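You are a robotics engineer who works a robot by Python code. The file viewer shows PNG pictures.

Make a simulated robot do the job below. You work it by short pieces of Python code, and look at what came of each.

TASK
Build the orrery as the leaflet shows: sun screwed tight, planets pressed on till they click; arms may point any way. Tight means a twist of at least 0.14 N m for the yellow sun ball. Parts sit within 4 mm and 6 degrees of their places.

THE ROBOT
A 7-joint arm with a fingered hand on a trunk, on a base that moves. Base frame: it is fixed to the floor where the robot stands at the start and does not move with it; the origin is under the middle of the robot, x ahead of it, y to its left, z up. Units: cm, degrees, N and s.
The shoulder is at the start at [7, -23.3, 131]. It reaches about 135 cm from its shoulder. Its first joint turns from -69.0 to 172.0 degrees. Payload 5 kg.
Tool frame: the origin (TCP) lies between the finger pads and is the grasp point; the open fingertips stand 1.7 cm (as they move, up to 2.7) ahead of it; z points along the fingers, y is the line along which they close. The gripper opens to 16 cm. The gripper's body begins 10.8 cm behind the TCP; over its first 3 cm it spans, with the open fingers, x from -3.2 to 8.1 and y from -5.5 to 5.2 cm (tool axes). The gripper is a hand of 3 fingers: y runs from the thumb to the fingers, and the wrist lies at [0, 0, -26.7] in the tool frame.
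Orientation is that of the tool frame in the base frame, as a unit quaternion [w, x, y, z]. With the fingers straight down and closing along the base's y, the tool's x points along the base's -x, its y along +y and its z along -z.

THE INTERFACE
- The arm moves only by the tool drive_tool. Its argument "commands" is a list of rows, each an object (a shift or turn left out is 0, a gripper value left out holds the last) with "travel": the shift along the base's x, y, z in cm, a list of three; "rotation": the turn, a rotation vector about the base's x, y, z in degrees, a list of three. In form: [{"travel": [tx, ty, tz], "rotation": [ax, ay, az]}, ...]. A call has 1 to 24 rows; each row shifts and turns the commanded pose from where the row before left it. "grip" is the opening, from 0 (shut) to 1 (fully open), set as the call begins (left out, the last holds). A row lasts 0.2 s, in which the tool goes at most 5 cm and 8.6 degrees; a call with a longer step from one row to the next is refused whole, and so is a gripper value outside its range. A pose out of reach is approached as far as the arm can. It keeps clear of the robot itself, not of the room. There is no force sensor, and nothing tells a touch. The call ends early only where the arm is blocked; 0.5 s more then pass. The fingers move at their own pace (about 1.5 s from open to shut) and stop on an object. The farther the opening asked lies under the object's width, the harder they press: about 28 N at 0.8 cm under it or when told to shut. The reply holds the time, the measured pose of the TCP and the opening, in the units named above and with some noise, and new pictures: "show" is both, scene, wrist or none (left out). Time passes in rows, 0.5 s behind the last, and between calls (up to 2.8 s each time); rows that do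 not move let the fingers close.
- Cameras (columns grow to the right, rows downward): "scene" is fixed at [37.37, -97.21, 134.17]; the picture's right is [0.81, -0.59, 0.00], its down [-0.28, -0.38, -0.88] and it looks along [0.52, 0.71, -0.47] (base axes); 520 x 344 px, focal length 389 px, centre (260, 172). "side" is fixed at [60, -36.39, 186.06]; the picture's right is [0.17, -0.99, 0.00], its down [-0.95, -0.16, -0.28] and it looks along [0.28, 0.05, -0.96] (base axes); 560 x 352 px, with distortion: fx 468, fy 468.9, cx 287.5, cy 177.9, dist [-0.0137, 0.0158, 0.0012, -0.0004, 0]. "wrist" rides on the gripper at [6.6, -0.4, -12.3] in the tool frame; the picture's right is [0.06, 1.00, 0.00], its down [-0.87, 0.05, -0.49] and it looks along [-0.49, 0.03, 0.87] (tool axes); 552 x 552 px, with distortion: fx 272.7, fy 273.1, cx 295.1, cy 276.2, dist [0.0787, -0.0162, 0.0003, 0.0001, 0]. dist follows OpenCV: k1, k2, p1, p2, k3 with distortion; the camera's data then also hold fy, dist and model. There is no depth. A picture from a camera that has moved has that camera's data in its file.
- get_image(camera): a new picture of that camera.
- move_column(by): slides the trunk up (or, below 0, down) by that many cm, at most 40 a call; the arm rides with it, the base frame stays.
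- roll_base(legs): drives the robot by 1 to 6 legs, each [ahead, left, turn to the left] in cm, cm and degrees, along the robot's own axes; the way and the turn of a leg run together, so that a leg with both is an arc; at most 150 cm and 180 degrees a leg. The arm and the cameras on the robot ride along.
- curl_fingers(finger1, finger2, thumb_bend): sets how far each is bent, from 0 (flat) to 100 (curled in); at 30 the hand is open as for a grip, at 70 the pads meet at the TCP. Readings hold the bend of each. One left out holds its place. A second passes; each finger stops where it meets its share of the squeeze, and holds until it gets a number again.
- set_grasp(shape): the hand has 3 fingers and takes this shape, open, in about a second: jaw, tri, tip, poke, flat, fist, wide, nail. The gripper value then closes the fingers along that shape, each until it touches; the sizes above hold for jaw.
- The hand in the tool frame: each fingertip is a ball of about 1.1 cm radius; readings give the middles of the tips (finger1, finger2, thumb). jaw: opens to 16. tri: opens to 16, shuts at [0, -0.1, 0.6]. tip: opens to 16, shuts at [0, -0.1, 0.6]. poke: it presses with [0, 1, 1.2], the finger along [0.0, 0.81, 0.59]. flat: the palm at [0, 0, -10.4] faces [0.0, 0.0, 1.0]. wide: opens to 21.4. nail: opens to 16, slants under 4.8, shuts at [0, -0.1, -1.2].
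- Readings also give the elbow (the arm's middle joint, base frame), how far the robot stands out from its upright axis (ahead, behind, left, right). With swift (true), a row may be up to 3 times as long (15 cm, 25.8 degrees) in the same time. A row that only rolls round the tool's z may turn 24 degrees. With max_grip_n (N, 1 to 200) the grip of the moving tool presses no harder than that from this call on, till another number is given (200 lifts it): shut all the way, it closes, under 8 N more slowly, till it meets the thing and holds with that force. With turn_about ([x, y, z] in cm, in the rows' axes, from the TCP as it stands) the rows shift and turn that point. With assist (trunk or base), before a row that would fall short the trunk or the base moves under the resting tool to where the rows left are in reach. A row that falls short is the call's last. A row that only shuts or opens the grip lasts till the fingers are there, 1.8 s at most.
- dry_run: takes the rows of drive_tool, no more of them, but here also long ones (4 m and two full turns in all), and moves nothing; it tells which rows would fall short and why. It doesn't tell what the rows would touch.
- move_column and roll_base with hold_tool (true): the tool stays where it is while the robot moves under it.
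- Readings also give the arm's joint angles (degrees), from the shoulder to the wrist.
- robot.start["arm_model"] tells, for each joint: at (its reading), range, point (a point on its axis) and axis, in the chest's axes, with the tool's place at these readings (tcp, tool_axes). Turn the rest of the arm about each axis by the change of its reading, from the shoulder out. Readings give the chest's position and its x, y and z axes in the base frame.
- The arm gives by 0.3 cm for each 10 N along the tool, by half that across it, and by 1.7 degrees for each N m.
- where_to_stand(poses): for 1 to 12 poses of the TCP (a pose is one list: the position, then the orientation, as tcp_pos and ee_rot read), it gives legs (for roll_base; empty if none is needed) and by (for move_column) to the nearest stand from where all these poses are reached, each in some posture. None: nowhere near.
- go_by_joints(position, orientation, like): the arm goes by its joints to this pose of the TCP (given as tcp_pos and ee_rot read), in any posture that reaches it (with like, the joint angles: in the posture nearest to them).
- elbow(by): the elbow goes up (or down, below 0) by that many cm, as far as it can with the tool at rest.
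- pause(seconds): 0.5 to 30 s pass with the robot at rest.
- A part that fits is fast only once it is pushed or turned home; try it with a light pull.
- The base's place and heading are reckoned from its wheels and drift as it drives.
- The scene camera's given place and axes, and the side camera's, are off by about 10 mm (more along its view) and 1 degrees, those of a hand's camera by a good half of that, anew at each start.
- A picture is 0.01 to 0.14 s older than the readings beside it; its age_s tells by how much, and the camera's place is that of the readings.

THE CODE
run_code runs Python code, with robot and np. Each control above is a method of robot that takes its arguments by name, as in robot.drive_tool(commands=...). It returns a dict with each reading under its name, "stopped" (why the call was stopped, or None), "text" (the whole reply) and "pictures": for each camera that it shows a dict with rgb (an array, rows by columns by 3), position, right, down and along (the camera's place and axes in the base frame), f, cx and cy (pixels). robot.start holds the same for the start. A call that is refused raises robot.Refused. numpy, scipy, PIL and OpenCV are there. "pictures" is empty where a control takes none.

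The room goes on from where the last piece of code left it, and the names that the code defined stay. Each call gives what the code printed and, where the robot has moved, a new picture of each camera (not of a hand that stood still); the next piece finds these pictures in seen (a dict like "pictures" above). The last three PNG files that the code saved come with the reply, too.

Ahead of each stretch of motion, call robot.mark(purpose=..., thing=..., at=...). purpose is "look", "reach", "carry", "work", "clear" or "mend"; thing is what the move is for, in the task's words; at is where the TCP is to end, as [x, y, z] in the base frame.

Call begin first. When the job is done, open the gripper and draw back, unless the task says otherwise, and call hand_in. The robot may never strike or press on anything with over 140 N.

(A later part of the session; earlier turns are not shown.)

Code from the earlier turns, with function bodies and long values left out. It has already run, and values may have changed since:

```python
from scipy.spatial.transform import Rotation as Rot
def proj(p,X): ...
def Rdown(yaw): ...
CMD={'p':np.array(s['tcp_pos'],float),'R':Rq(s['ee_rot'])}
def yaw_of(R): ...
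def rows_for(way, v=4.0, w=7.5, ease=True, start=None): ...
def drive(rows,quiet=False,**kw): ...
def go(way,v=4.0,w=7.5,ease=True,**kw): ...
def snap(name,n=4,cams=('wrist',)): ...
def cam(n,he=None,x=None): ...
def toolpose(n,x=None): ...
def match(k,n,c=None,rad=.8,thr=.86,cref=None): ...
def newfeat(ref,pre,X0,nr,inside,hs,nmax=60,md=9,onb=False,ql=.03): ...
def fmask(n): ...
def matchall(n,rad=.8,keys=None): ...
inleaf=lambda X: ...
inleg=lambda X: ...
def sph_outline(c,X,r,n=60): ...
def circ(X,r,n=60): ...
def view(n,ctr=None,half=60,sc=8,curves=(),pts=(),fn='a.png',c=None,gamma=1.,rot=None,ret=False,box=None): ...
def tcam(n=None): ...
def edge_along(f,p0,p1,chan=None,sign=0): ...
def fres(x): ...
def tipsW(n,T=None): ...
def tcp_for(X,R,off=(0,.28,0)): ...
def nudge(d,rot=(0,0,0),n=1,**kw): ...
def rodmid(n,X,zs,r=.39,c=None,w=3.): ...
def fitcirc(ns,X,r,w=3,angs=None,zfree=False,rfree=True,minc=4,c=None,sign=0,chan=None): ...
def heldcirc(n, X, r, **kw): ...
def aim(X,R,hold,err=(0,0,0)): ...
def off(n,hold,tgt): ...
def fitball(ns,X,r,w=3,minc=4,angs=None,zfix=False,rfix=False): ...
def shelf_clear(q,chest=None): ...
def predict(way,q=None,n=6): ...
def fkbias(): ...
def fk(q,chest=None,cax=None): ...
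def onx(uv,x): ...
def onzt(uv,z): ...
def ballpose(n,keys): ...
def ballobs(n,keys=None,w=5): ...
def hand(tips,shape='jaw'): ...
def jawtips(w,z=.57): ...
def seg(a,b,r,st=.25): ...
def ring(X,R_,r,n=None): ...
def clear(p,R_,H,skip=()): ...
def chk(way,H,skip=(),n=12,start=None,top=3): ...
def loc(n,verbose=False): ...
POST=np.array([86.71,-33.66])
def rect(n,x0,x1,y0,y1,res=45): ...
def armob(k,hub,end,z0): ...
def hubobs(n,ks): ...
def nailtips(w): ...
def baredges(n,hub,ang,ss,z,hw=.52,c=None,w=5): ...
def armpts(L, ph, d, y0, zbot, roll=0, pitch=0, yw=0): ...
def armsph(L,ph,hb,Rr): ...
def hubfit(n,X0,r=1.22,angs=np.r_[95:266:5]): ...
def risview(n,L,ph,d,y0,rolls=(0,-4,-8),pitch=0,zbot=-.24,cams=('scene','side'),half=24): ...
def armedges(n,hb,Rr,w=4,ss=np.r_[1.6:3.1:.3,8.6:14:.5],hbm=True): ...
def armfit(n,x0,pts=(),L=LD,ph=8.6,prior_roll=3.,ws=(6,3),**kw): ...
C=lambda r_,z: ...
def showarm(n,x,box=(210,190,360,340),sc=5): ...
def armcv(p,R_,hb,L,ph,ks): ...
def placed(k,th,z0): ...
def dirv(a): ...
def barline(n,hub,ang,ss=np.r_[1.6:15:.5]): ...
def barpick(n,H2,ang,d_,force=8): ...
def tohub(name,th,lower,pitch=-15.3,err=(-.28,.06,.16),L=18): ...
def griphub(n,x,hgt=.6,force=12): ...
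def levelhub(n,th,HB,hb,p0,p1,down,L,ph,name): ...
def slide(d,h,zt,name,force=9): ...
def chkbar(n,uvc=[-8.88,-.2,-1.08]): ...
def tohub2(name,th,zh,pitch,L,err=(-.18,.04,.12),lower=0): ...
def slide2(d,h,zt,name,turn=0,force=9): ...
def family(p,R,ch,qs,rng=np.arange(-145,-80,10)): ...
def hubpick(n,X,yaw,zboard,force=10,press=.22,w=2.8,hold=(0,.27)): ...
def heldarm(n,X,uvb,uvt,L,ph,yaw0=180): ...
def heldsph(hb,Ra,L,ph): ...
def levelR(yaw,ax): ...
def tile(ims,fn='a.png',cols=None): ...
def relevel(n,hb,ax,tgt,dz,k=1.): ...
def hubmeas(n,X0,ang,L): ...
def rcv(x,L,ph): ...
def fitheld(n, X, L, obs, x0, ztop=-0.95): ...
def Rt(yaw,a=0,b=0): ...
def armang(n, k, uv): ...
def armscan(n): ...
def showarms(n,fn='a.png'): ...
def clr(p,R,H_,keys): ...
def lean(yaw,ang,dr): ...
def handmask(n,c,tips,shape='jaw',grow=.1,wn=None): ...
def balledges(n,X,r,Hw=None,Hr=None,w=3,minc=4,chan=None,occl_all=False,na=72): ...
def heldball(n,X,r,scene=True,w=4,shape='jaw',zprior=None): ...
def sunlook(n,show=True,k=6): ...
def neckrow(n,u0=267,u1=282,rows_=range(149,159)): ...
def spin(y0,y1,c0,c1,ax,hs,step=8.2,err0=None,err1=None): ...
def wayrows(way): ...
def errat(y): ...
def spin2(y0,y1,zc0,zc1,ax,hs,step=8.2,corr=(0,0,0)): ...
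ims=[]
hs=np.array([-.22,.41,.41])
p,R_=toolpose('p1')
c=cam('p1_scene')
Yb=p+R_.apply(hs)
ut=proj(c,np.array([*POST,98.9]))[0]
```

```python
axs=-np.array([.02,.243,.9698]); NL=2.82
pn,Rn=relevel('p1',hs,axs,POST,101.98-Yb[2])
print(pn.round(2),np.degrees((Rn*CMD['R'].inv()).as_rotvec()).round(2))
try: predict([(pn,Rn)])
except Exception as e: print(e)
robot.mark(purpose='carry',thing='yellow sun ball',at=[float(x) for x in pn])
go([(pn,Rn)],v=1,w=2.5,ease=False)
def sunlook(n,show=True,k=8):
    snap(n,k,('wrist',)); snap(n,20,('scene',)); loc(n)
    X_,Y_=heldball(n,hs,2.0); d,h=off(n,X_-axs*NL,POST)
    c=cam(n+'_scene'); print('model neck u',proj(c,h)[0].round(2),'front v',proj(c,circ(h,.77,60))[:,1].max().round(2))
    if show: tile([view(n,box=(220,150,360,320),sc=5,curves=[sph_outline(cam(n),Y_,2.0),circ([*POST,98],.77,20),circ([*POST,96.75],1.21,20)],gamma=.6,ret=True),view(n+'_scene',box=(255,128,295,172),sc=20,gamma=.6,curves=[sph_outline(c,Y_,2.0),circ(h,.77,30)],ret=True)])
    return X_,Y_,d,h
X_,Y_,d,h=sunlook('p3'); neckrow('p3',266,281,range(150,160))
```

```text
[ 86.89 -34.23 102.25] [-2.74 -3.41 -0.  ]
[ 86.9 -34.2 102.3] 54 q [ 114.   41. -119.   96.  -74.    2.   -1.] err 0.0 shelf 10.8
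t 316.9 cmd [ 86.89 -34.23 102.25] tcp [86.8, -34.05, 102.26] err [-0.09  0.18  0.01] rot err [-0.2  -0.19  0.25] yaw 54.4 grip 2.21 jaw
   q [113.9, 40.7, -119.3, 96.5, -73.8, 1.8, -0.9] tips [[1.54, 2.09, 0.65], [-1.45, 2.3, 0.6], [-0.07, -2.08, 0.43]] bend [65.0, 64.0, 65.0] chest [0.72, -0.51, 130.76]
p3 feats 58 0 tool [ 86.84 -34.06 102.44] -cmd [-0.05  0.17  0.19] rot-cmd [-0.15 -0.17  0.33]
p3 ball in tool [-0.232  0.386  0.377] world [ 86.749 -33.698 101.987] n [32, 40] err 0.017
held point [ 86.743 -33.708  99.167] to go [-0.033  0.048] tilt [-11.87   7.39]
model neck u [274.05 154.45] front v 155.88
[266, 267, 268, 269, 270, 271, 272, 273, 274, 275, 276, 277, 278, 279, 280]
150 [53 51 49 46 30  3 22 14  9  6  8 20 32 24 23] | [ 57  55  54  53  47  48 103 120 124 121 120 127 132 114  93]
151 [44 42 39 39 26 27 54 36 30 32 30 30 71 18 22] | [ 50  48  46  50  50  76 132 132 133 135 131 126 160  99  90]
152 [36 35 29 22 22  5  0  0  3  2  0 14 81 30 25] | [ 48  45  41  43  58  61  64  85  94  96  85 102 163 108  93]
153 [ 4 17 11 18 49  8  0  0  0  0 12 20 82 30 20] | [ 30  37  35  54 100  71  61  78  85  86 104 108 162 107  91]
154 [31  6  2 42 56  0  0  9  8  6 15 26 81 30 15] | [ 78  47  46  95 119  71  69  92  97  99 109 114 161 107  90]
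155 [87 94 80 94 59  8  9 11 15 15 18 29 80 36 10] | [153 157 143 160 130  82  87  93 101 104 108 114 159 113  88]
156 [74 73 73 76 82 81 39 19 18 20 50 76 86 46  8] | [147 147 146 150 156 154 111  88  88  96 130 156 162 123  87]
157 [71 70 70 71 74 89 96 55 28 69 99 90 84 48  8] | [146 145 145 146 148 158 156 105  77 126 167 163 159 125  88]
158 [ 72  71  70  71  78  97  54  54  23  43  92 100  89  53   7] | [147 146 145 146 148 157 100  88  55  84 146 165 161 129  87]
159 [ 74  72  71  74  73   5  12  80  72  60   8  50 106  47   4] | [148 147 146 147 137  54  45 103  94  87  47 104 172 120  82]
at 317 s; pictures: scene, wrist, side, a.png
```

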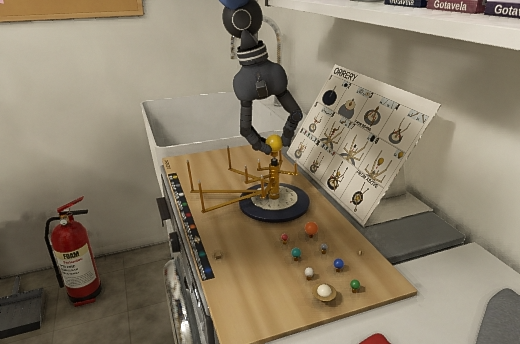

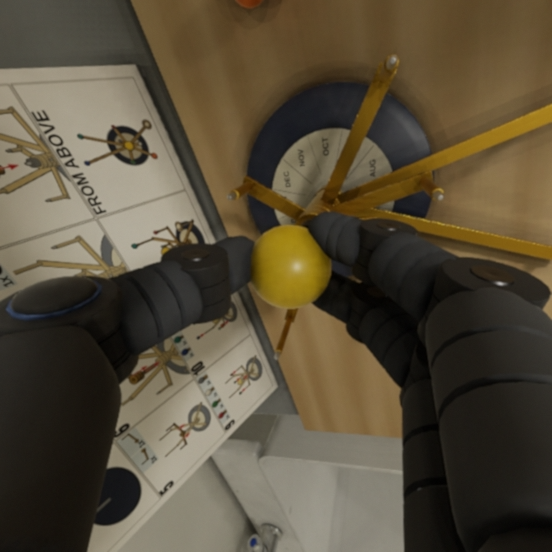

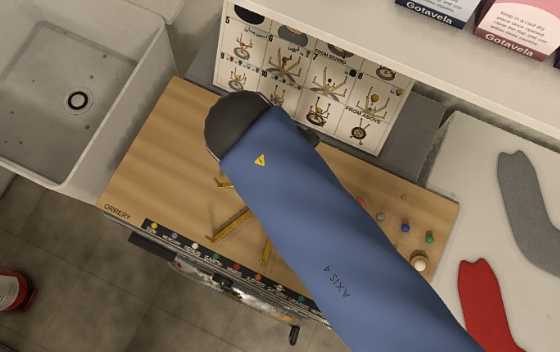

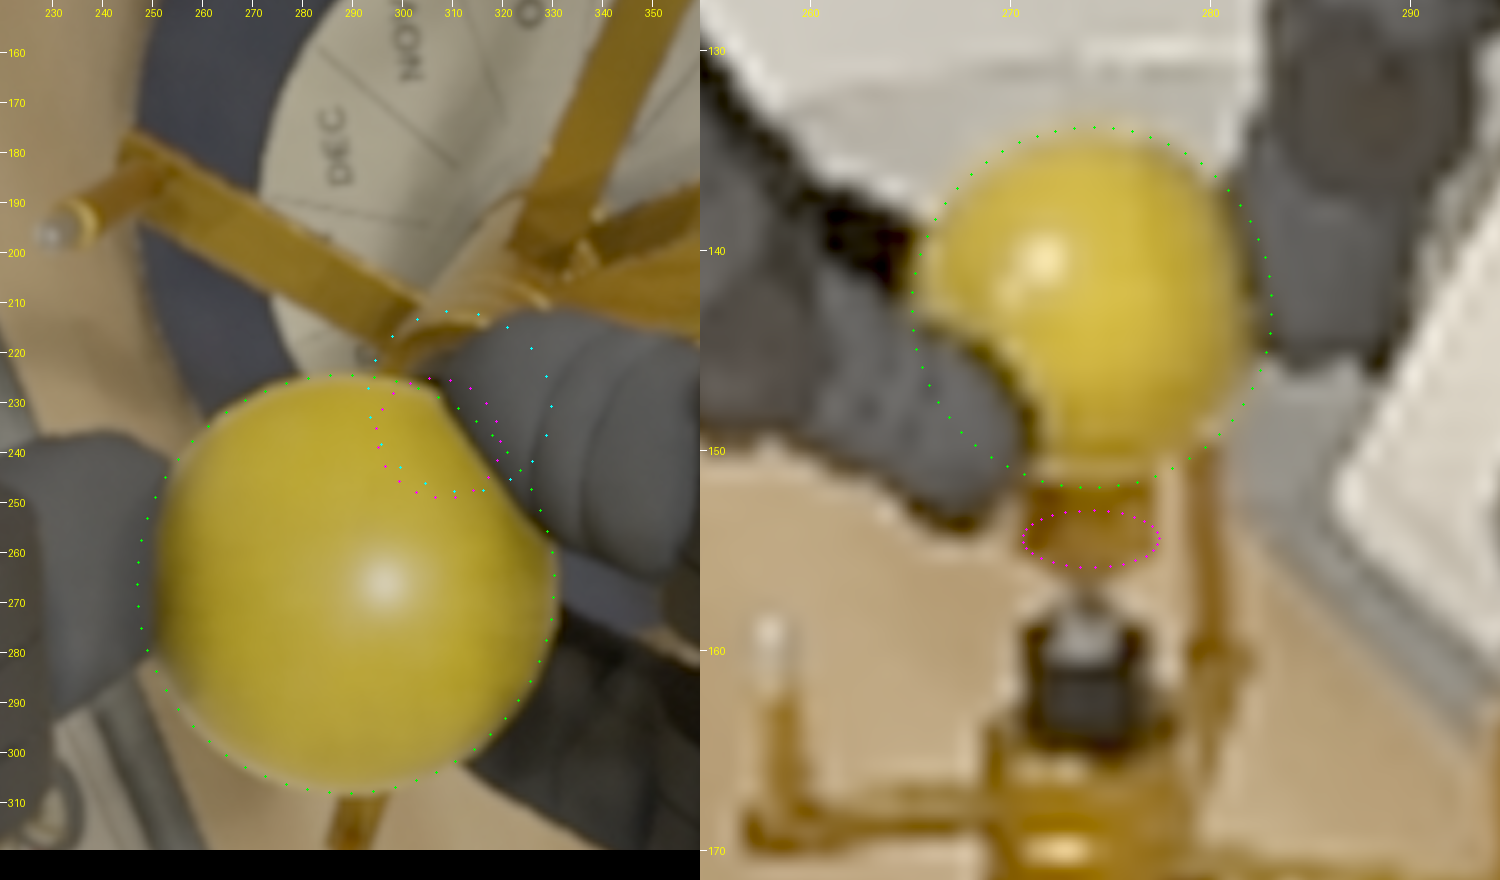

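```python
robot.mark(purpose='work',thing='yellow sun ball',at=[float(x) for x in CMD['p']+[0,0,-.27]])
nudge([0.0,0.02,-.27],n=2)
X_,Y_,d,h=sunlook('p4'); neckrow('p4',266,281,range(151,161))
```

```text
t 317.8 cmd [ 86.89 -34.21 101.98] tcp [86.75, -34.08, 102.11] err [-0.14  0.13  0.13] rot err [ 0.06 -0.19  0.27] yaw 54.4 grip 2.21 jaw
   q [113.6, 40.9, -119.2, 96.6, -73.5, 1.8, -0.9] tips [[1.54, 2.09, 0.65], [-1.45, 2.3, 0.6], [-0.07, -2.08, 0.43]] bend [65.0, 64.0, 65.0] chest [0.7, -0.52, 130.76]
p4 feats 58 0 tool [ 86.8  -34.03 102.16] -cmd [-0.09  0.18  0.18] rot-cmd [ 0.2  -0.15  0.31]
p4 ball in tool [-0.243  0.372  0.397] world [ 86.729 -33.668 101.691] n [32, 39] err 0.014
held point [ 86.722 -33.661  98.871] to go [-0.012  0.001] tilt [-11.84   7.06]
model neck u [273.84 155.59] front v 157.03
[266, 267, 268, 269, 270, 271, 272, 273, 274, 275, 276, 277, 278, 279, 280]
151 [47 49 47 42 23  5 20 24 18 17  8 20 32 49 18] | [ 51  53  51  49  42  53 102 128 130 130 120 128 135 141  91]
152 [45 44 41 33 18 19 47 28 24 29 33 51 74 29 19] | [ 50  49  46  44  42  68 123 121 123 129 132 146 164 112  88]
153 [39 35 29 19 19  0 12  7  2  6  0 13 82 33 19] | [ 48  42  39  39  54  52  82  88  87  93  79  97 163 111  88]
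154 [16 20 13 24 38  4  0  1  0  0 10 21 89 34 16] | [ 36  37  35  59  89  67  58  76  73  80  93 101 166 110  89]
155 [11  6  6 72 51  0  0  9  2  5 15 26 89 31 10] | [ 51  42  48 125 115  68  64  86  82  88  98 105 166 108  86]
156 [94 81 77 92 55  7  8 12 14 14 17 30 91 49  9] | [156 140 138 159 126  80  82  87  91  94  99 109 168 126  86]
157 [74 74 74 77 81 84 40 20 18 19 66 94 90 50  7] | [147 146 147 152 155 155 106  82  80  86 140 170 166 127  85]
158 [ 73  71  69  72  81 103  61  33  23  50 119 105  90  51   7] | [148 146 144 147 152 164 110  74  64  98 178 174 164 127  84]
159 [ 74  72  71  75  74   7   9  62  51  49  14  56 109  48   4] | [149 147 146 149 139  56  42  86  74  79  56 113 177 121  80]
160 [ 73  73  69  78  85   0  28  59  71  49   0  33 101  10   0] | [148 148 144 150 145  39  52  76  87  67  19  81 166  83  73]
at 318 s; pictures: scene, wrist, side, a.png
```

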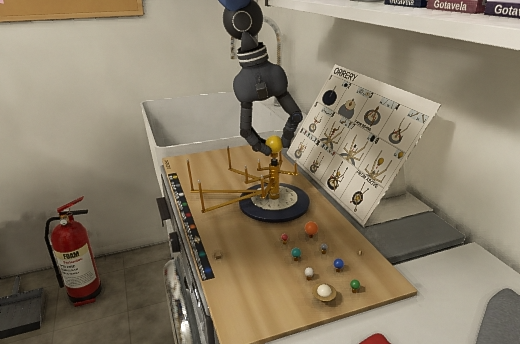

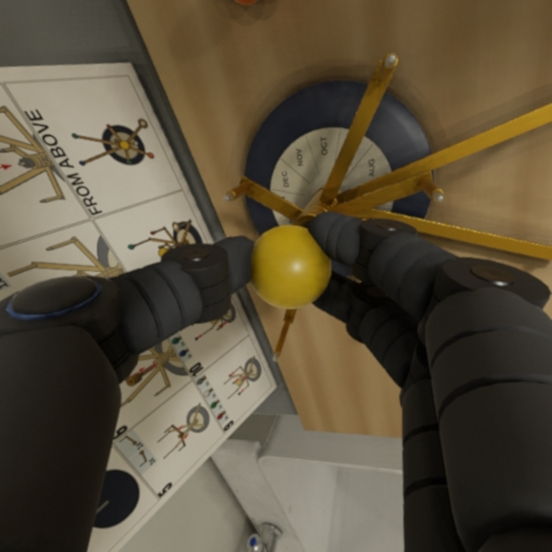

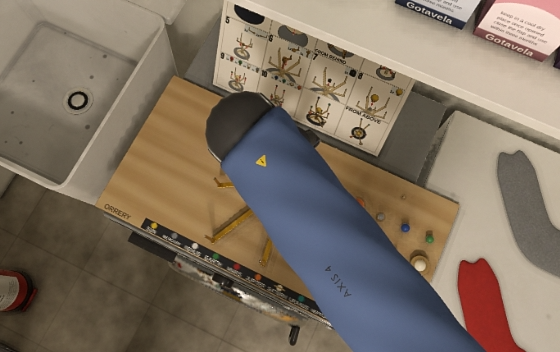

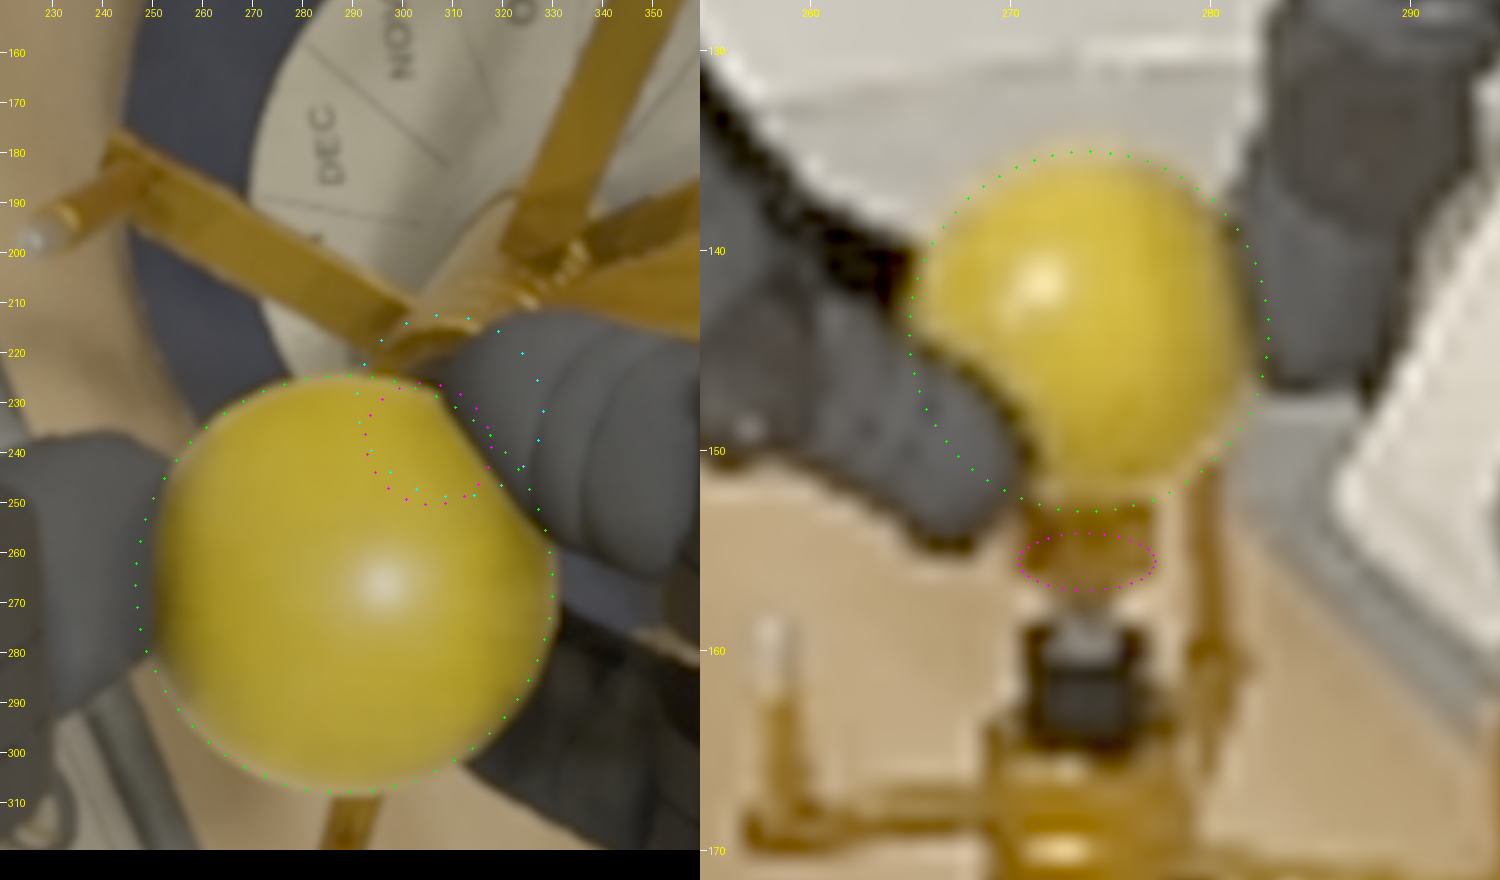

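```python
nudge([0.0,0.0,-.2],n=2)
X_,Y_,d,h=sunlook('p5'); neckrow('p5',266,281,range(152,162))
```

```text
t 318.4 cmd [ 86.89 -34.21 101.78] tcp [86.79, -33.98, 101.79] err [-0.1   0.23  0.01] rot err [ 0.06 -0.19  0.27] yaw 54.4 grip 2.21 jaw
   q [113.5, 41.0, -119.2, 96.6, -73.4, 1.7, -0.9] tips [[1.54, 2.09, 0.65], [-1.45, 2.3, 0.6], [-0.07, -2.08, 0.43]] bend [65.0, 64.0, 65.0] chest [0.73, -0.53, 130.76]
p5 feats 59 0 tool [ 86.79 -34.05 101.95] -cmd [-0.1   0.16  0.17] rot-cmd [ 0.22 -0.12  0.33]
p5 ball in tool [-0.251  0.381  0.433] world [ 86.726 -33.679 101.446] n [32, 40] err 0.016
held point [ 86.717 -33.671  98.627] to go [-0.007  0.011] tilt [-11.81   7.03]
model neck u [273.85 156.59] front v 158.04
[266, 267, 268, 269, 270, 271, 272, 273, 274, 275, 276, 277, 278, 279, 280]
152 [47 47 45 39 19  4 16 20 16 16 18 26 43 37 11] | [ 52  52  50  48  40  54  97 121 124 126 128 134 146 132  88]
153 [40 39 37 30 16 41 39 28 26 29 37 22 82 30 11] | [ 45  44  45  43  44  94 116 119 123 128 135 117 173 114  84]
154 [33 30 25 16 13  4  3 13 10 14  0 11 90 35 10] | [ 43  39  38  38  52  62  76  95  96 103  87  97 172 114  85]
155 [14 20 12 39 55  2  0  3  0  0  9 18 92 34  5] | [ 36  39  37  77 108  67  59  82  77  85  96 101 170 110  81]
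156 [ 9  2  6 82 44  0  4  9  1  6 13 23 96 42  3] | [ 50  40  49 136 108  67  80  90  86  94 101 106 173 118  79]
157 [ 95  81  71  81  51  12  10  15  16  17  18  36 108  56   3] | [157 140 133 148 121  83  84  92  96 100 100 116 185 132  79]
158 [ 76  76  74  71  91 104  24  24  26  31  67 126 107  55   0] | [149 148 146 143 160 168  84  84  87  95 133 196 180 130  75]
159 [ 74  72  72  70  78   8   0  56  59  36   0  57 118  50   0] | [149 147 146 143 143  59  40  92  95  73  44 114 186 122  70]
160 [ 74  73  70  74  86   0  25  43  48  36   0  34 108  16   0] | [149 148 145 146 146  39  51  62  66  56  17  80 171  88  62]
161 [77 76 73 78 90  3  0  5  5  5  5 46 66 23 19] | [151 150 147 150 149  40  18  17  16  18  27  87 128  96  96]
at 318 s; pictures: scene, wrist, side, a.png
```

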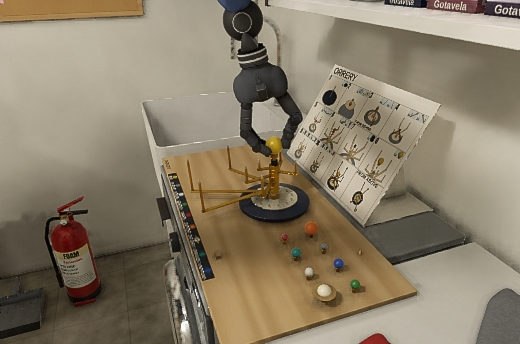

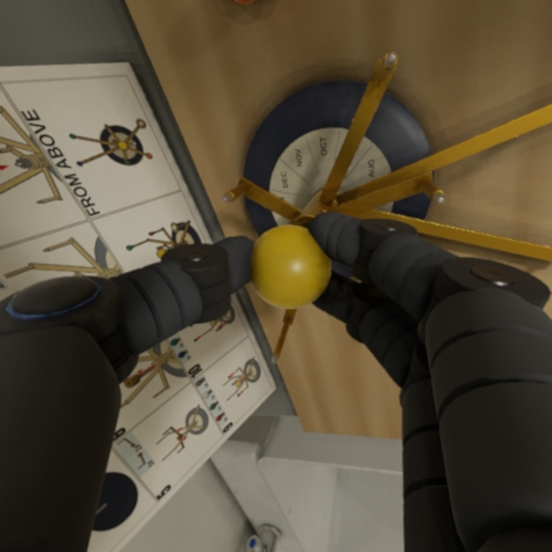

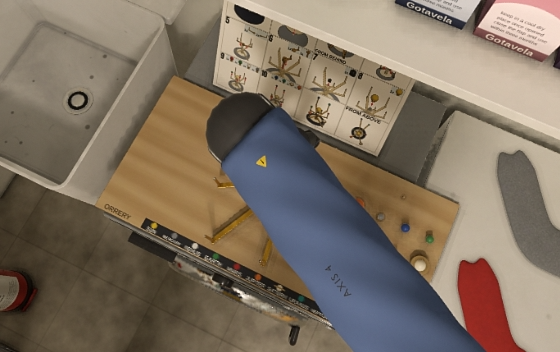

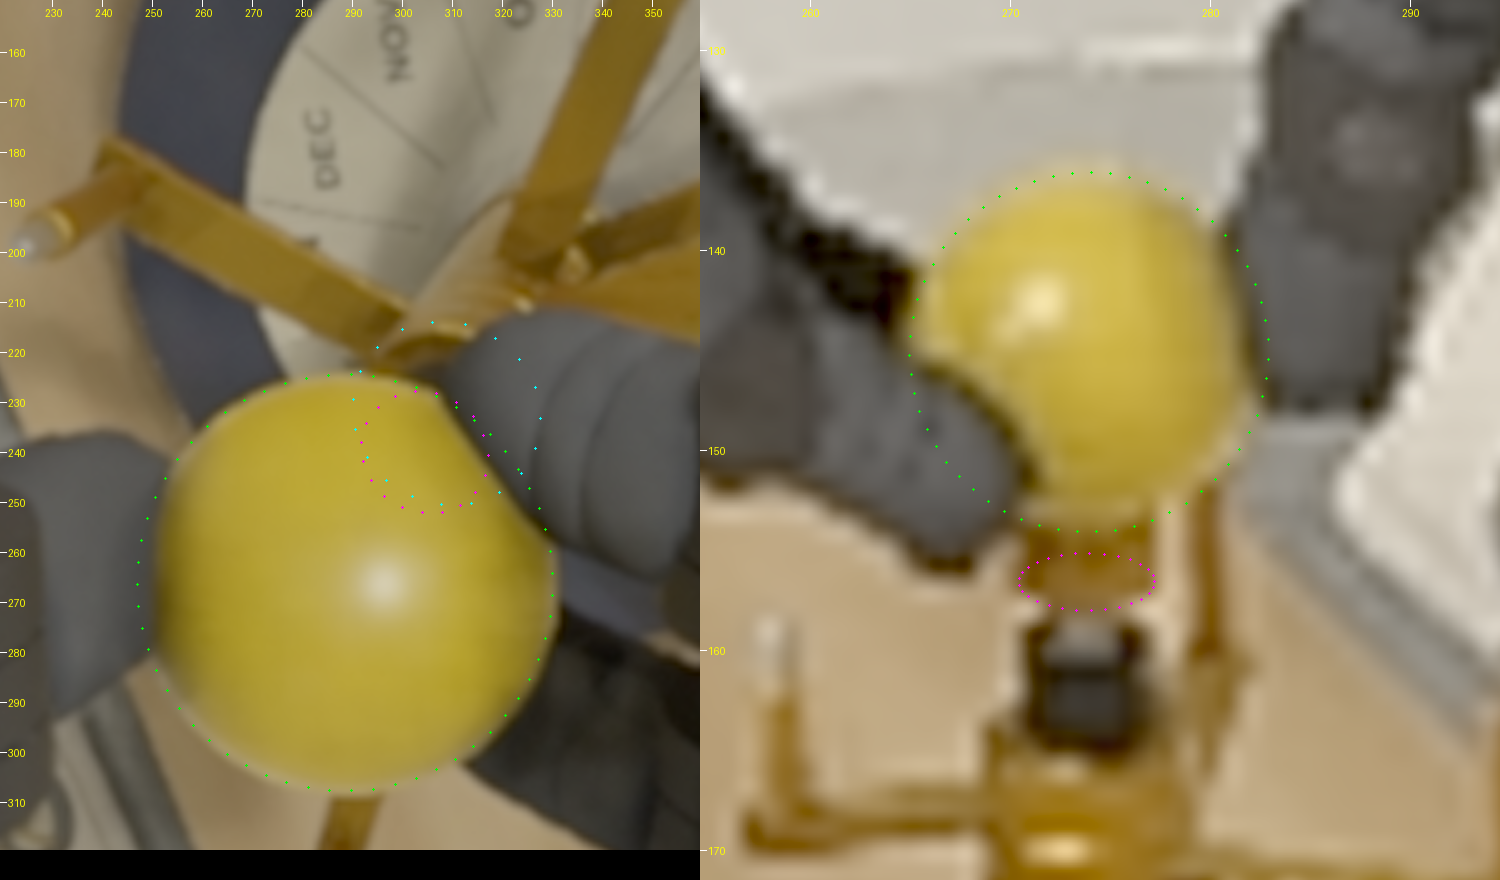

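```python
nudge([0.0,0.0,-.2],n=2)
X_,Y_,d,h=sunlook('p6'); neckrow('p6',266,281,range(152,162))
```

```text
t 319.1 cmd [ 86.89 -34.21 101.58] tcp [86.71, -34.04, 101.74] err [-0.18  0.17  0.16] rot err [ 0.11 -0.29  0.29] yaw 54.5 grip 2.2 jaw
   q [113.4, 41.0, -119.2, 96.7, -73.3, 1.5, -0.8] tips [[1.55, 2.27, 0.66], [-1.45, 2.3, 0.6], [-0.07, -2.08, 0.43]] bend [65.0, 64.0, 65.0] chest [0.74, -0.52, 130.76]
p6 feats 58 0 tool [ 86.78 -34.02 101.79] -cmd [-0.11  0.19  0.21] rot-cmd [ 0.21 -0.18  0.3 ]
p6 ball in tool [-0.24   0.385  0.405] world [ 86.704 -33.656 101.307] n [34, 42] err 0.013
held point [ 86.698 -33.649  98.487] to go [ 0.012 -0.011] tilt [-11.87   7.05]
model neck u [273.71 157.14] front v 158.59
[266, 267, 268, 269, 270, 271, 272, 273, 274, 275, 276, 277, 278, 279, 280]
152 [46 48 46 39 17  0 22 19 16 16 16 20 28 49 44] | [ 51  53  51  47  39  49 108 125 130 131 131 133 137 150 126]
153 [41 42 37 31 13  7 36 18 17 18 21 36 64 44 16] | [ 47  48  44  42  36  56 116 116 120 123 126 138 161 134  93]
154 [34 31 29 20 10  7 42 30 28 26 22 30 75 27 13] | [ 42  39  39  37  40  60 116 118 122 122 118 122 161 110  90]
155 [24 24 18 16 25  3  0  0  0  0  1 17 82 32 10] | [ 39  37  36  45  70  64  69  72  73  84  93 104 163 110  88]
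156 [ 5  0  0 69 46  0  3  3  0  4 13 25 88 39  7] | [ 34  22  28 113 104  67  80  85  85  95 105 111 166 116  85]
157 [28 28  7 73 42  1 11 10 11 11 18 28 87 52  6] | [ 76  73  56 131 108  73  88  92  96 100 107 112 164 128  84]
158 [90 92 88 73 77 40 20 21 23 28 35 73 97 57  4] | [155 156 152 140 144 106  87  90  95 102 110 147 171 132  81]
159 [ 76  76  77  67  76   0   9  54  59  47   0  50 108  46   0] | [150 150 149 137 140  48  56  98 105  94  44 109 176 119  74]
160 [ 74  73  71  69  88   0  20  36  36  32   0  35 106  15   0] | [149 148 146 139 148  41  49  59  59  56  18  81 169  86  66]
161 [78 76 74 78 90  2  0  3  2  4  5 46 68 19 16] | [153 151 149 150 150  40  15  16  14  17  27  87 129  92  92]
at 319 s; pictures: scene, wrist, side, a.png
```

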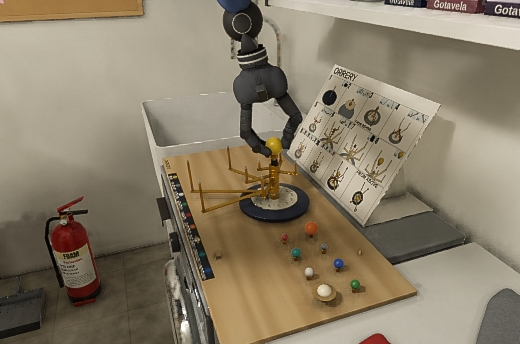

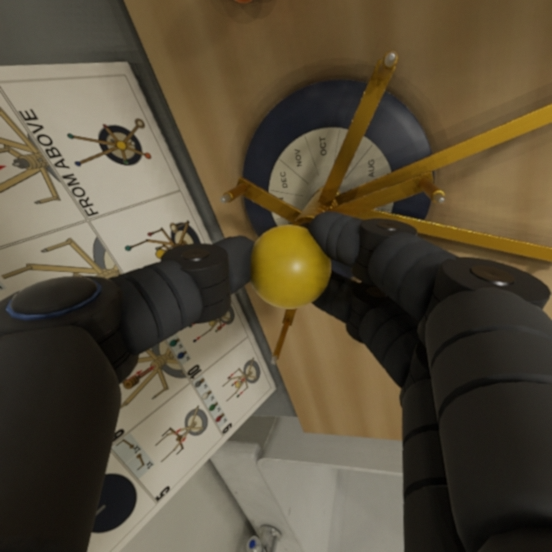

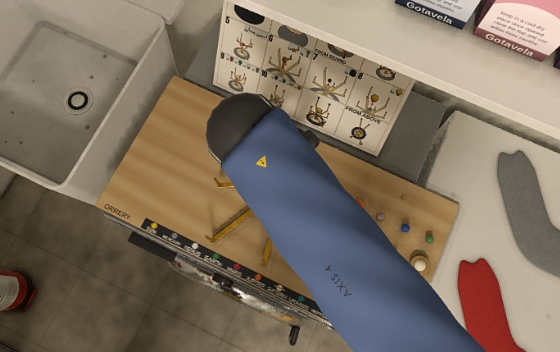

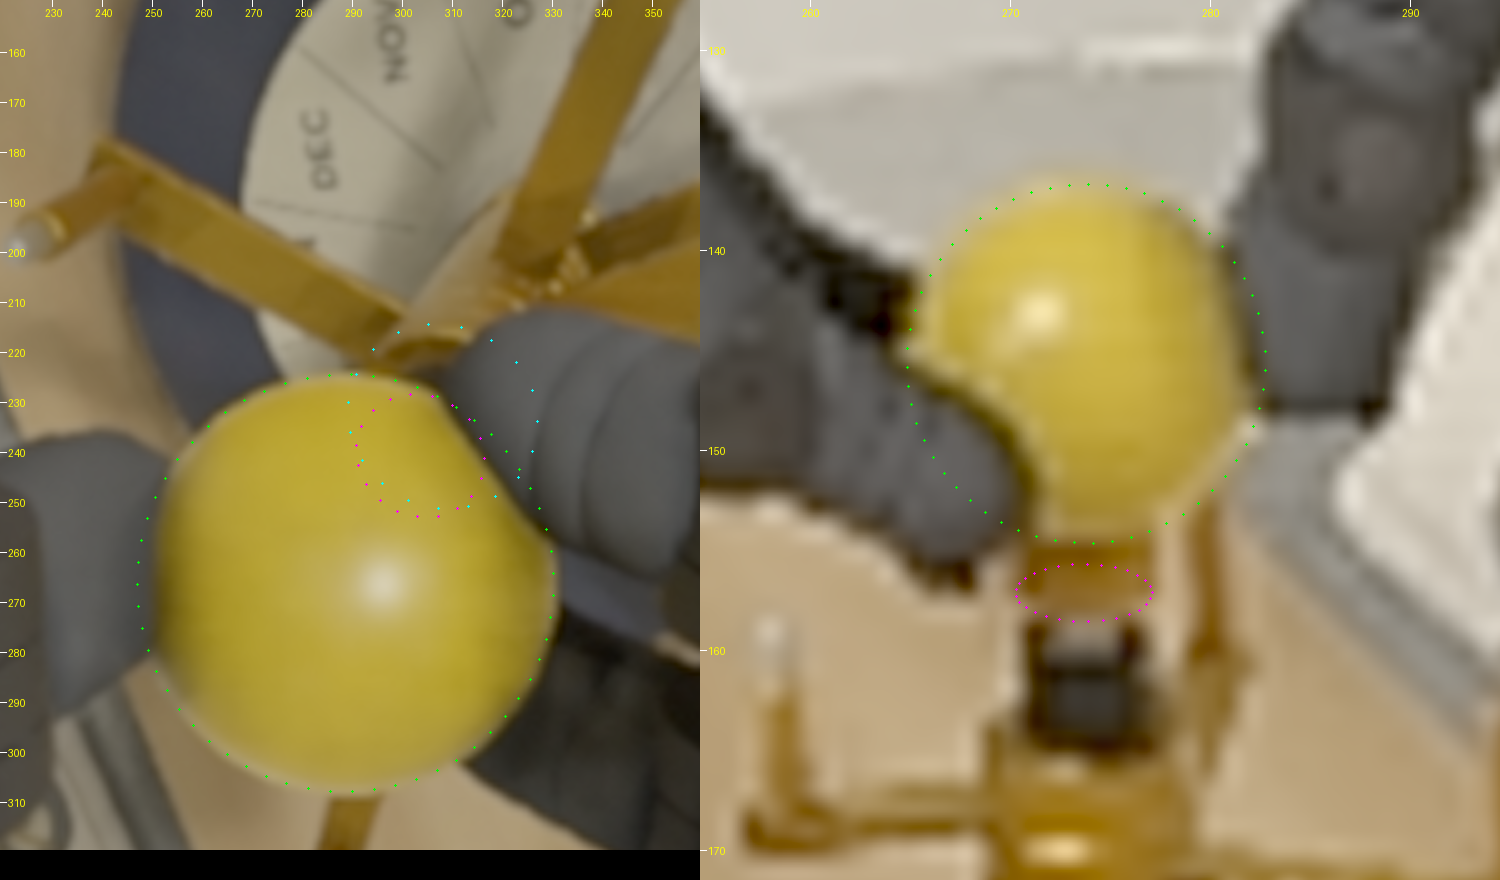

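```python
def spin3(dyaw,dz,hold,step=8.2,dz0=0.):
    y0=yaw_of(CMD['R']); n=int(np.ceil(abs(dyaw)/step)); C=CMD['p']+CMD['R'].apply(hold); way=[]
    for i in range(1,n+1):
        a=i/n; R=Rot.from_euler('z',a*dyaw,degrees=True)*CMD['R']
        way.append((C+[0,0,a*dz+dz0*min(1,i/2)]-R.apply(hold)-(errat(y0+a*dyaw)-errat(y0)),R))
    return way
print(yaw_of(CMD['R']))
hs=np.array([-.24,.385,.41])
w=spin3(-140,-.05,hs,dz0=-.08); predict(w)
```

```text
54.17404813153621
[ 86.8 -34.2 101.5] 46 q [ 113.   40. -119.   95.  -75.    2.    7.] err 0.0 shelf 12.1
[ 86.8 -34.2 101.5] 39 q [ 112.   39. -119.   94.  -77.    2.   14.] err 0.0 shelf 11.8
[ 86.8 -34.2 101.5] 31 q [ 112.   38. -118.   93.  -79.    3.   22.] err 0.0 shelf 11.3
[ 86.7 -34.2 101.5] 23 q [ 111.   37. -118.   92.  -81.    4.   29.] err 0.0 shelf 10.8
[ 86.7 -34.2 101.5] 15 q [ 111.   36. -118.   90.  -82.    5.   36.] err 0.0 shelf 10.1
[ 86.6 -34.1 101.5] 8 q [ 110.   35. -117.   88.  -84.    6.   42.] err 0.0 shelf 9.5
[ 86.6 -34.1 101.5] 0 q [ 111.   33. -119.   87.  -84.    9.   49.] err 0.0 shelf 8.7
[ 86.5 -34.1 101.5] -8 q [ 112.   32. -121.   85.  -84.   11.   56.] err 0.0 shelf 7.9
[ 86.5 -34.  101.5] -16 q [ 112.   31. -123.   84.  -84.   14.   63.] err 0.0 shelf 7.1
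[ 86.4 -34.  101.5] -24 q [ 112.   30. -124.   82.  -84.   17.   69.] err 0.0 shelf 6.3
[ 86.4 -33.9 101.5] -31 q [ 112.   29. -125.   80.  -84.   19.   76.] err 0.0 shelf 5.5
[ 86.4 -33.9 101.5] -39 q [ 112.   29. -126.   79.  -84.   22.   82.] err 0.0 shelf 4.7
[ 86.4 -33.8 101.5] -47 q [ 112.   28. -127.   78.  -84.   24.   88.] err 0.0 shelf 3.9
[ 86.4 -33.8 101.5] -55 q [ 112.   28. -128.   76.  -84.   26.   95.] err 0.0 shelf 3.2
[ 86.4 -33.7 101.5] -62 q [ 112.   28. -128.   75.  -84.   28.  101.] err 0.0 shelf 2.5
[ 86.4 -33.7 101.5] -70 q [ 112.   28. -128.   74.  -84.   30.  108.] err 0.0 shelf 1.9
[ 86.4 -33.6 101.5] -78 q [ 112.   28. -127.   73.  -84.   32.  115.] err 0.0 shelf 1.4
[ 86.5 -33.6 101.5] -86 q [ 111.   29. -127.   72.  -84.   33.  121.] err 0.0 shelf 1.0
at 319 s; pictures: none, as the robot has not moved
```

```python
w=spin3(-90,-.04,hs,dz0=-.08)
robot.mark(purpose='work',thing='yellow sun ball',at=[float(x) for x in w[-1][0]])
drive(wayrows(w))
X_,Y_,d,h=sunlook('p7'); neckrow('p7',266,281,range(152,162))
```

```text
t 321.8 cmd [ 86.4  -33.92 101.46] tcp [86.21, -33.89, 101.61] err [-0.19  0.03  0.15] rot err [-0.04  0.1   0.26] yaw -35.6 grip 2.2 jaw
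   q [115.5, 26.7, -131.7, 80.7, -79.6, 24.2, 81.0] tips [[1.55, 2.27, 0.66], [-1.52, 2.49, 0.77], [-0.07, -2.08, 0.43]] bend [64.0, 63.0, 65.0] chest [0.76, -0.51, 130.94]
p7 feats 62 5 tool [ 86.35 -33.75 101.7 ] -cmd [-0.05  0.17  0.24] rot-cmd [-0.11  0.01  0.17]
p7 ball in tool [-0.286  0.455  0.478] world [ 86.784 -33.654 101.134] n [34, 51] err 0.023
held point [ 86.78  -33.644  98.315] to go [-0.07  -0.016] tilt [ 7.29 11.78]
model neck u [273.98 157.72] front v 159.18
[266, 267, 268, 269, 270, 271, 272, 273, 274, 275, 276, 277, 278, 279, 280]
152 [92 81 41 42  8 19 26 27 29 27 21 22 29 40 53] | [162 157 115 103  46  37  35  35  36  38  46  72 105 126 129]
153 [73 76 77 61 42  4 14 18 17 11  4 44 49 40 10] | [148 152 154 130  92  32  29  29  28  28  37 105 130 123  81]
154 [69 70 75 92 62  1  2 10  9  3  0 35 88 28  8] | [145 146 150 163 121  42  31  34  34  33  38 100 166 106  79]
155 [70 70 71 82 63 21  3 13 12  9  7 21 83 31  5] | [145 145 146 155 131  81  56  62  62  62  68  92 159 106  77]
156 [71 70 70 76 52 20 20 16 16 19 20 18 85 33  3] | [146 145 145 151 127  98  98  92  91  96  99  96 160 107  76]
157 [71 70 70 74 51 13  8  5  5  7 11 21 86 36  2] | [146 145 145 150 129  97  97  95  95  97  98 101 161 110  76]
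158 [72 71 70 74 63 19 17 16 15 18 21 25 91 44  4] | [148 146 145 149 139  99 102 103 103 104 102 101 164 116  77]
159 [ 74  72  72  74  74   0  31  34  39  40  19  42 110  41   0] | [149 147 146 147 142  57  97 102 106 106  83 106 177 112  71]
160 [ 74  72  70  76  84   0  21  23  22  16   0  30 103  21   0] | [148 146 144 148 146  43  62  61  59  54  27  80 166  93  66]
161 [78 76 73 78 89  1  0  0  0  0  2 43 62 18 17] | [152 150 147 149 149  40  15  16  15  18  27  86 124  91  94]
at 322 s; pictures: scene, wrist, side, a.png
```

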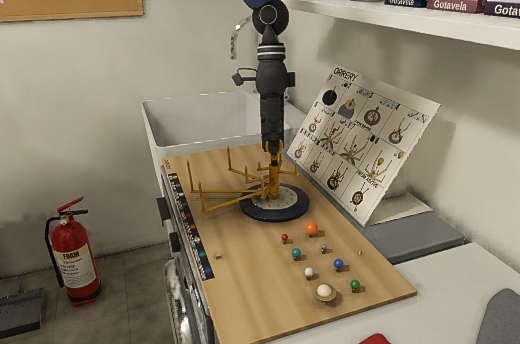

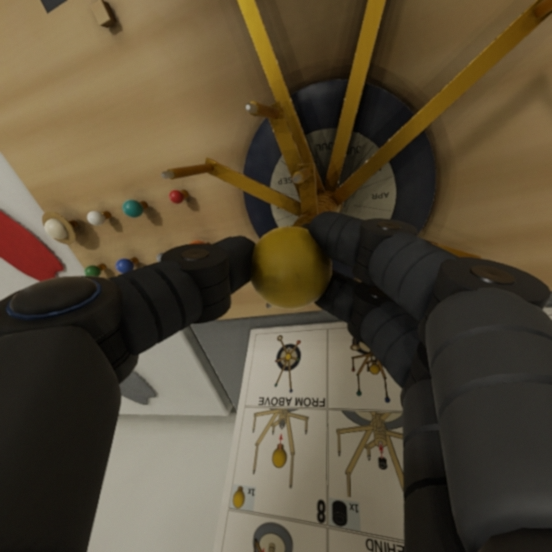

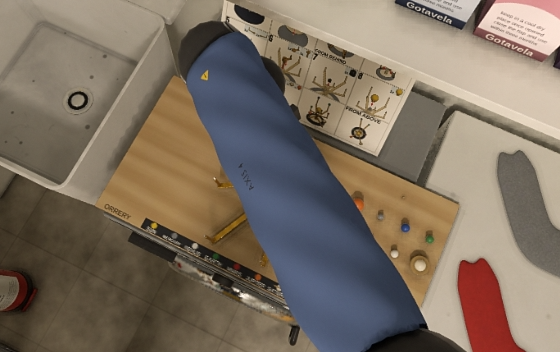

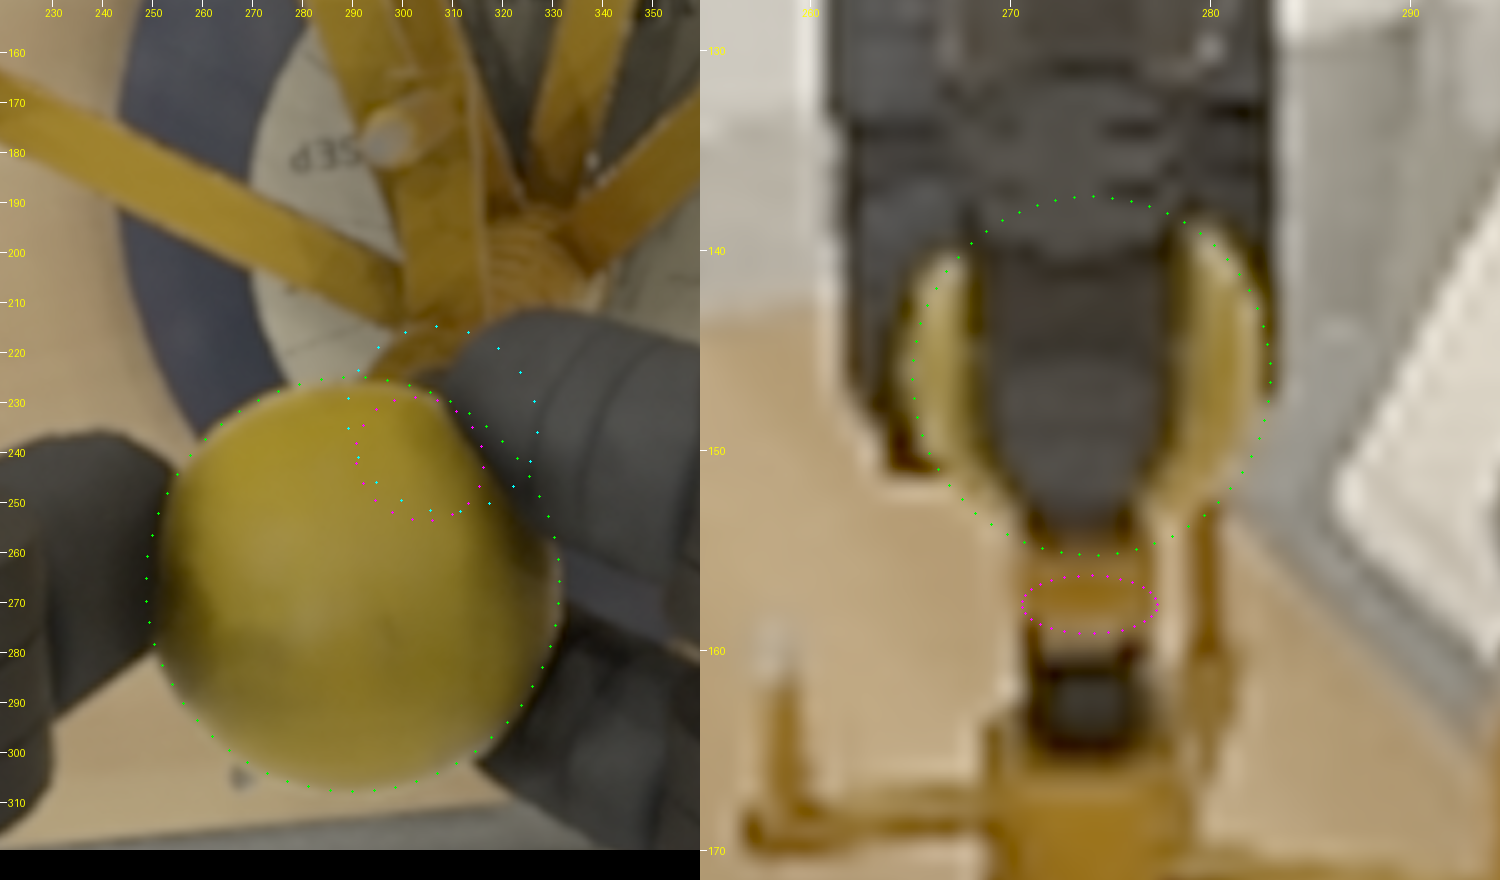

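```python
for w_ in (3,4,5,5.4,6): print(w_,np.round(jawtips(w_),2).tolist())
ERR=np.array([-.08,.16,.2])
zc=101.15
pS=np.array([*POST,zc+.6])-ERR
y0=yaw_of(CMD['R'])
way=[(pS,Rdown(y0+14))]
rows=rows_for(way,2,8.3,False); print(rows)
predict([(pS,Rdown(y)) for y in (-20,30,90,150,205,150,90,30,-30,-90,-120)])
```

```text
3 [[1.5, 2.55, 0.57], [-1.5, 2.55, 0.57], [0.0, -2.7, 0.49]]
4 [[1.5, 3.05, 0.57], [-1.5, 3.05, 0.57], [0.0, -3.2, 0.49]]
5 [[1.5, 3.55, 0.57], [-1.5, 3.55, 0.57], [0.0, -3.7, 0.49]]
5.4 [[1.5, 3.75, 0.57], [-1.5, 3.75, 0.57], [0.0, -3.9, 0.49]]
6 [[1.5, 4.05, 0.57], [-1.5, 4.05, 0.57], [0.0, -4.2, 0.49]]
[{'travel': [0.12839894962029064, 0.03224623895867751, 0.029564868516359866], 'rotation': [4.207336106666734, -1.965837910892474, 4.680876624374066]}, {'travel': [0.12839894962027643, 0.032246238958684614, 0.029564868516345655], 'rotation': [4.207336106666736, -1.9658379108924755, 4.680876624374063]}, {'travel': [0.12839894962029064, 0.03224623895867751, 0.029564868516359866], 'rotation': [4.207336106666734, -1.9658379108924755, 4.680876624374063]}]
[ 86.8 -33.8 101.6] -20 q [ 117.   36. -129.   88.  -68.   22.   68.] err 0.0 shelf 5.4
[ 86.8 -33.8 101.6] 30 q [ 121.   34. -137.   89.  -62.   26.   21.] err 0.0 shelf 6.4
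[ 86.8 -33.8 101.6] 90 q [ 125.   30. -147.   90.  -53.   30.  -35.] err 0.0 shelf 6.4
[ 86.8 -33.8 101.6] 150 q [ 125.   29. -147.   90.  -52.   30.  -95.] err 0.0 shelf 6.4
[ 86.8 -33.8 101.6] -155 q [ 125.   29. -147.   90.  -52.   30. -150.] err 0.0 shelf 6.4
[ 86.8 -33.8 101.6] 150 q [ 121.   33. -138.   89.  -61.   26.  -99.] err 0.0 shelf 6.4
[ 86.8 -33.8 101.6] 90 q [ 117.   36. -129.   88.  -68.   22.  -42.] err 0.0 shelf 6.4
[ 86.8 -33.8 101.6] 30 q [ 113.   38. -122.   87.  -74.   19.   16.] err 0.0 shelf 6.4
[ 86.8 -33.8 101.6] -30 q [ 109.   40. -115.   86.  -79.   16.   74.] err 0.0 shelf 6.4
[ 86.8 -33.8 101.6] -90 q [ 106.   41. -109.   85.  -82.   13.  133.] err 0.0 shelf 6.4
[ 86.8 -33.8 101.6] -120 q [ 105.   41. -107.   85.  -84.   12.  163.] err 0.0 shelf 6.4
at 322 s; pictures: none, as the robot has not moved
```

```python
def rollrows(d,step=23.5):
    n=int(np.ceil(abs(d)/step)); wt=np.ones(n+1); wt[0]=wt[-1]=.5; wt=wt/wt.sum()*d
    return [{'rotation':[0,0,float(x)]} for x in wt]
robot.mark(purpose='reach',thing='yellow sun ball',at=[float(x) for x in pS])
r=drive([{'travel':[0,0,0]}]+rows+rollrows(205-(y0+14)),grip=.35)
snap('p8',8,('wrist',)); snap('p8',20,('scene',)); loc('p8')
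X_,Y_=heldball('p8',np.array([0,0,.6]),2.0)
neckrow('p8',266,281,range(152,162))
tile([view('p8',box=(200,150,380,340),sc=5,curves=[sph_outline(cam('p8'),Y_,2.0)],gamma=.6,ret=True),view('p8_scene',box=(255,128,295,172),sc=20,gamma=.6,curves=[sph_outline(cam('p8_scene'),Y_,2.0)],ret=True)])
```

```text
t 326.4 cmd [ 86.79 -33.82 101.55] tcp [86.8, -33.63, 101.63] err [0.01 0.19 0.08] rot err [0.15 0.39 0.18] yaw -154.8 grip 5.57 jaw
   q [123.9, 30.5, -143.4, 89.2, -56.0, 29.2, -151.5] tips [[1.47, 3.72, 0.57], [-1.56, 3.91, 0.76], [-0.02, -4.04, 0.53]] bend [56.0, 56.0, 56.0] chest [0.66, -0.41, 130.85]
p8 feats 35 0 tool [ 86.79 -33.62 101.7 ] -cmd [0.   0.2  0.15] rot-cmd [0.14 0.4  0.26]
p8 ball in tool [-0.044  0.059  0.508] world [ 86.774 -33.688 101.188] n [72, 70] err 0.02
[266, 267, 268, 269, 270, 271, 272, 273, 274, 275, 276, 277, 278, 279, 280]
152 [69 73 47 23 20 13 15 12 11 11 12 13 16 24 42] | [148 158 141 126 128 123 124 120 117 115 115 114 113 113 114]
153 [71 71 74 50 32 10 12 11 13 12 17 18 30 27 23] | [147 149 158 142 129 112 115 115 117 114 117 114 121 113  96]
154 [70 71 74 80 49 19 27 23 25 24 28 15 77 14 18] | [146 147 152 161 135 111 124 121 122 120 120 102 161  96  93]
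155 [71 71 72 78 50  2 19  9  7  7  0  3 82 28 13] | [147 146 147 154 130  88 110 101  98  95  76  82 159 105  90]
156 [72 71 71 77 53  8  1  0  1  8  3  9 87 31 11] | [147 146 146 152 132  93  91  86  90  94  84  85 161 107  88]
157 [72 71 71 75 54 12 10  6  6 10  9 13 89 35 10] | [147 146 146 150 133  98  99  97  96  98  92  89 162 110  87]
158 [73 70 69 75 65 20 17 15 18 21 18 19 93 37 10] | [148 146 145 150 141  98 100 100 103 105  95  90 163 110  86]
159 [ 74  73  71  76  75   0  29  32  40  39  15  48 113  48   7] | [149 148 146 149 143  59  92  96 104 102  76 109 179 120  81]
160 [ 75  72  69  77  86   0  23  30  25  16   0  32 106  21   0] | [150 147 144 149 147  43  62  66  60  52  25  81 169  92  74]
161 [78 77 73 79 90  1  0  1  0  0  2 46 65 15 17] | [153 152 148 150 149  40  16  18  15  17  27  88 127  88  93]
at 326 s; pictures: scene, wrist, side, a.png
```

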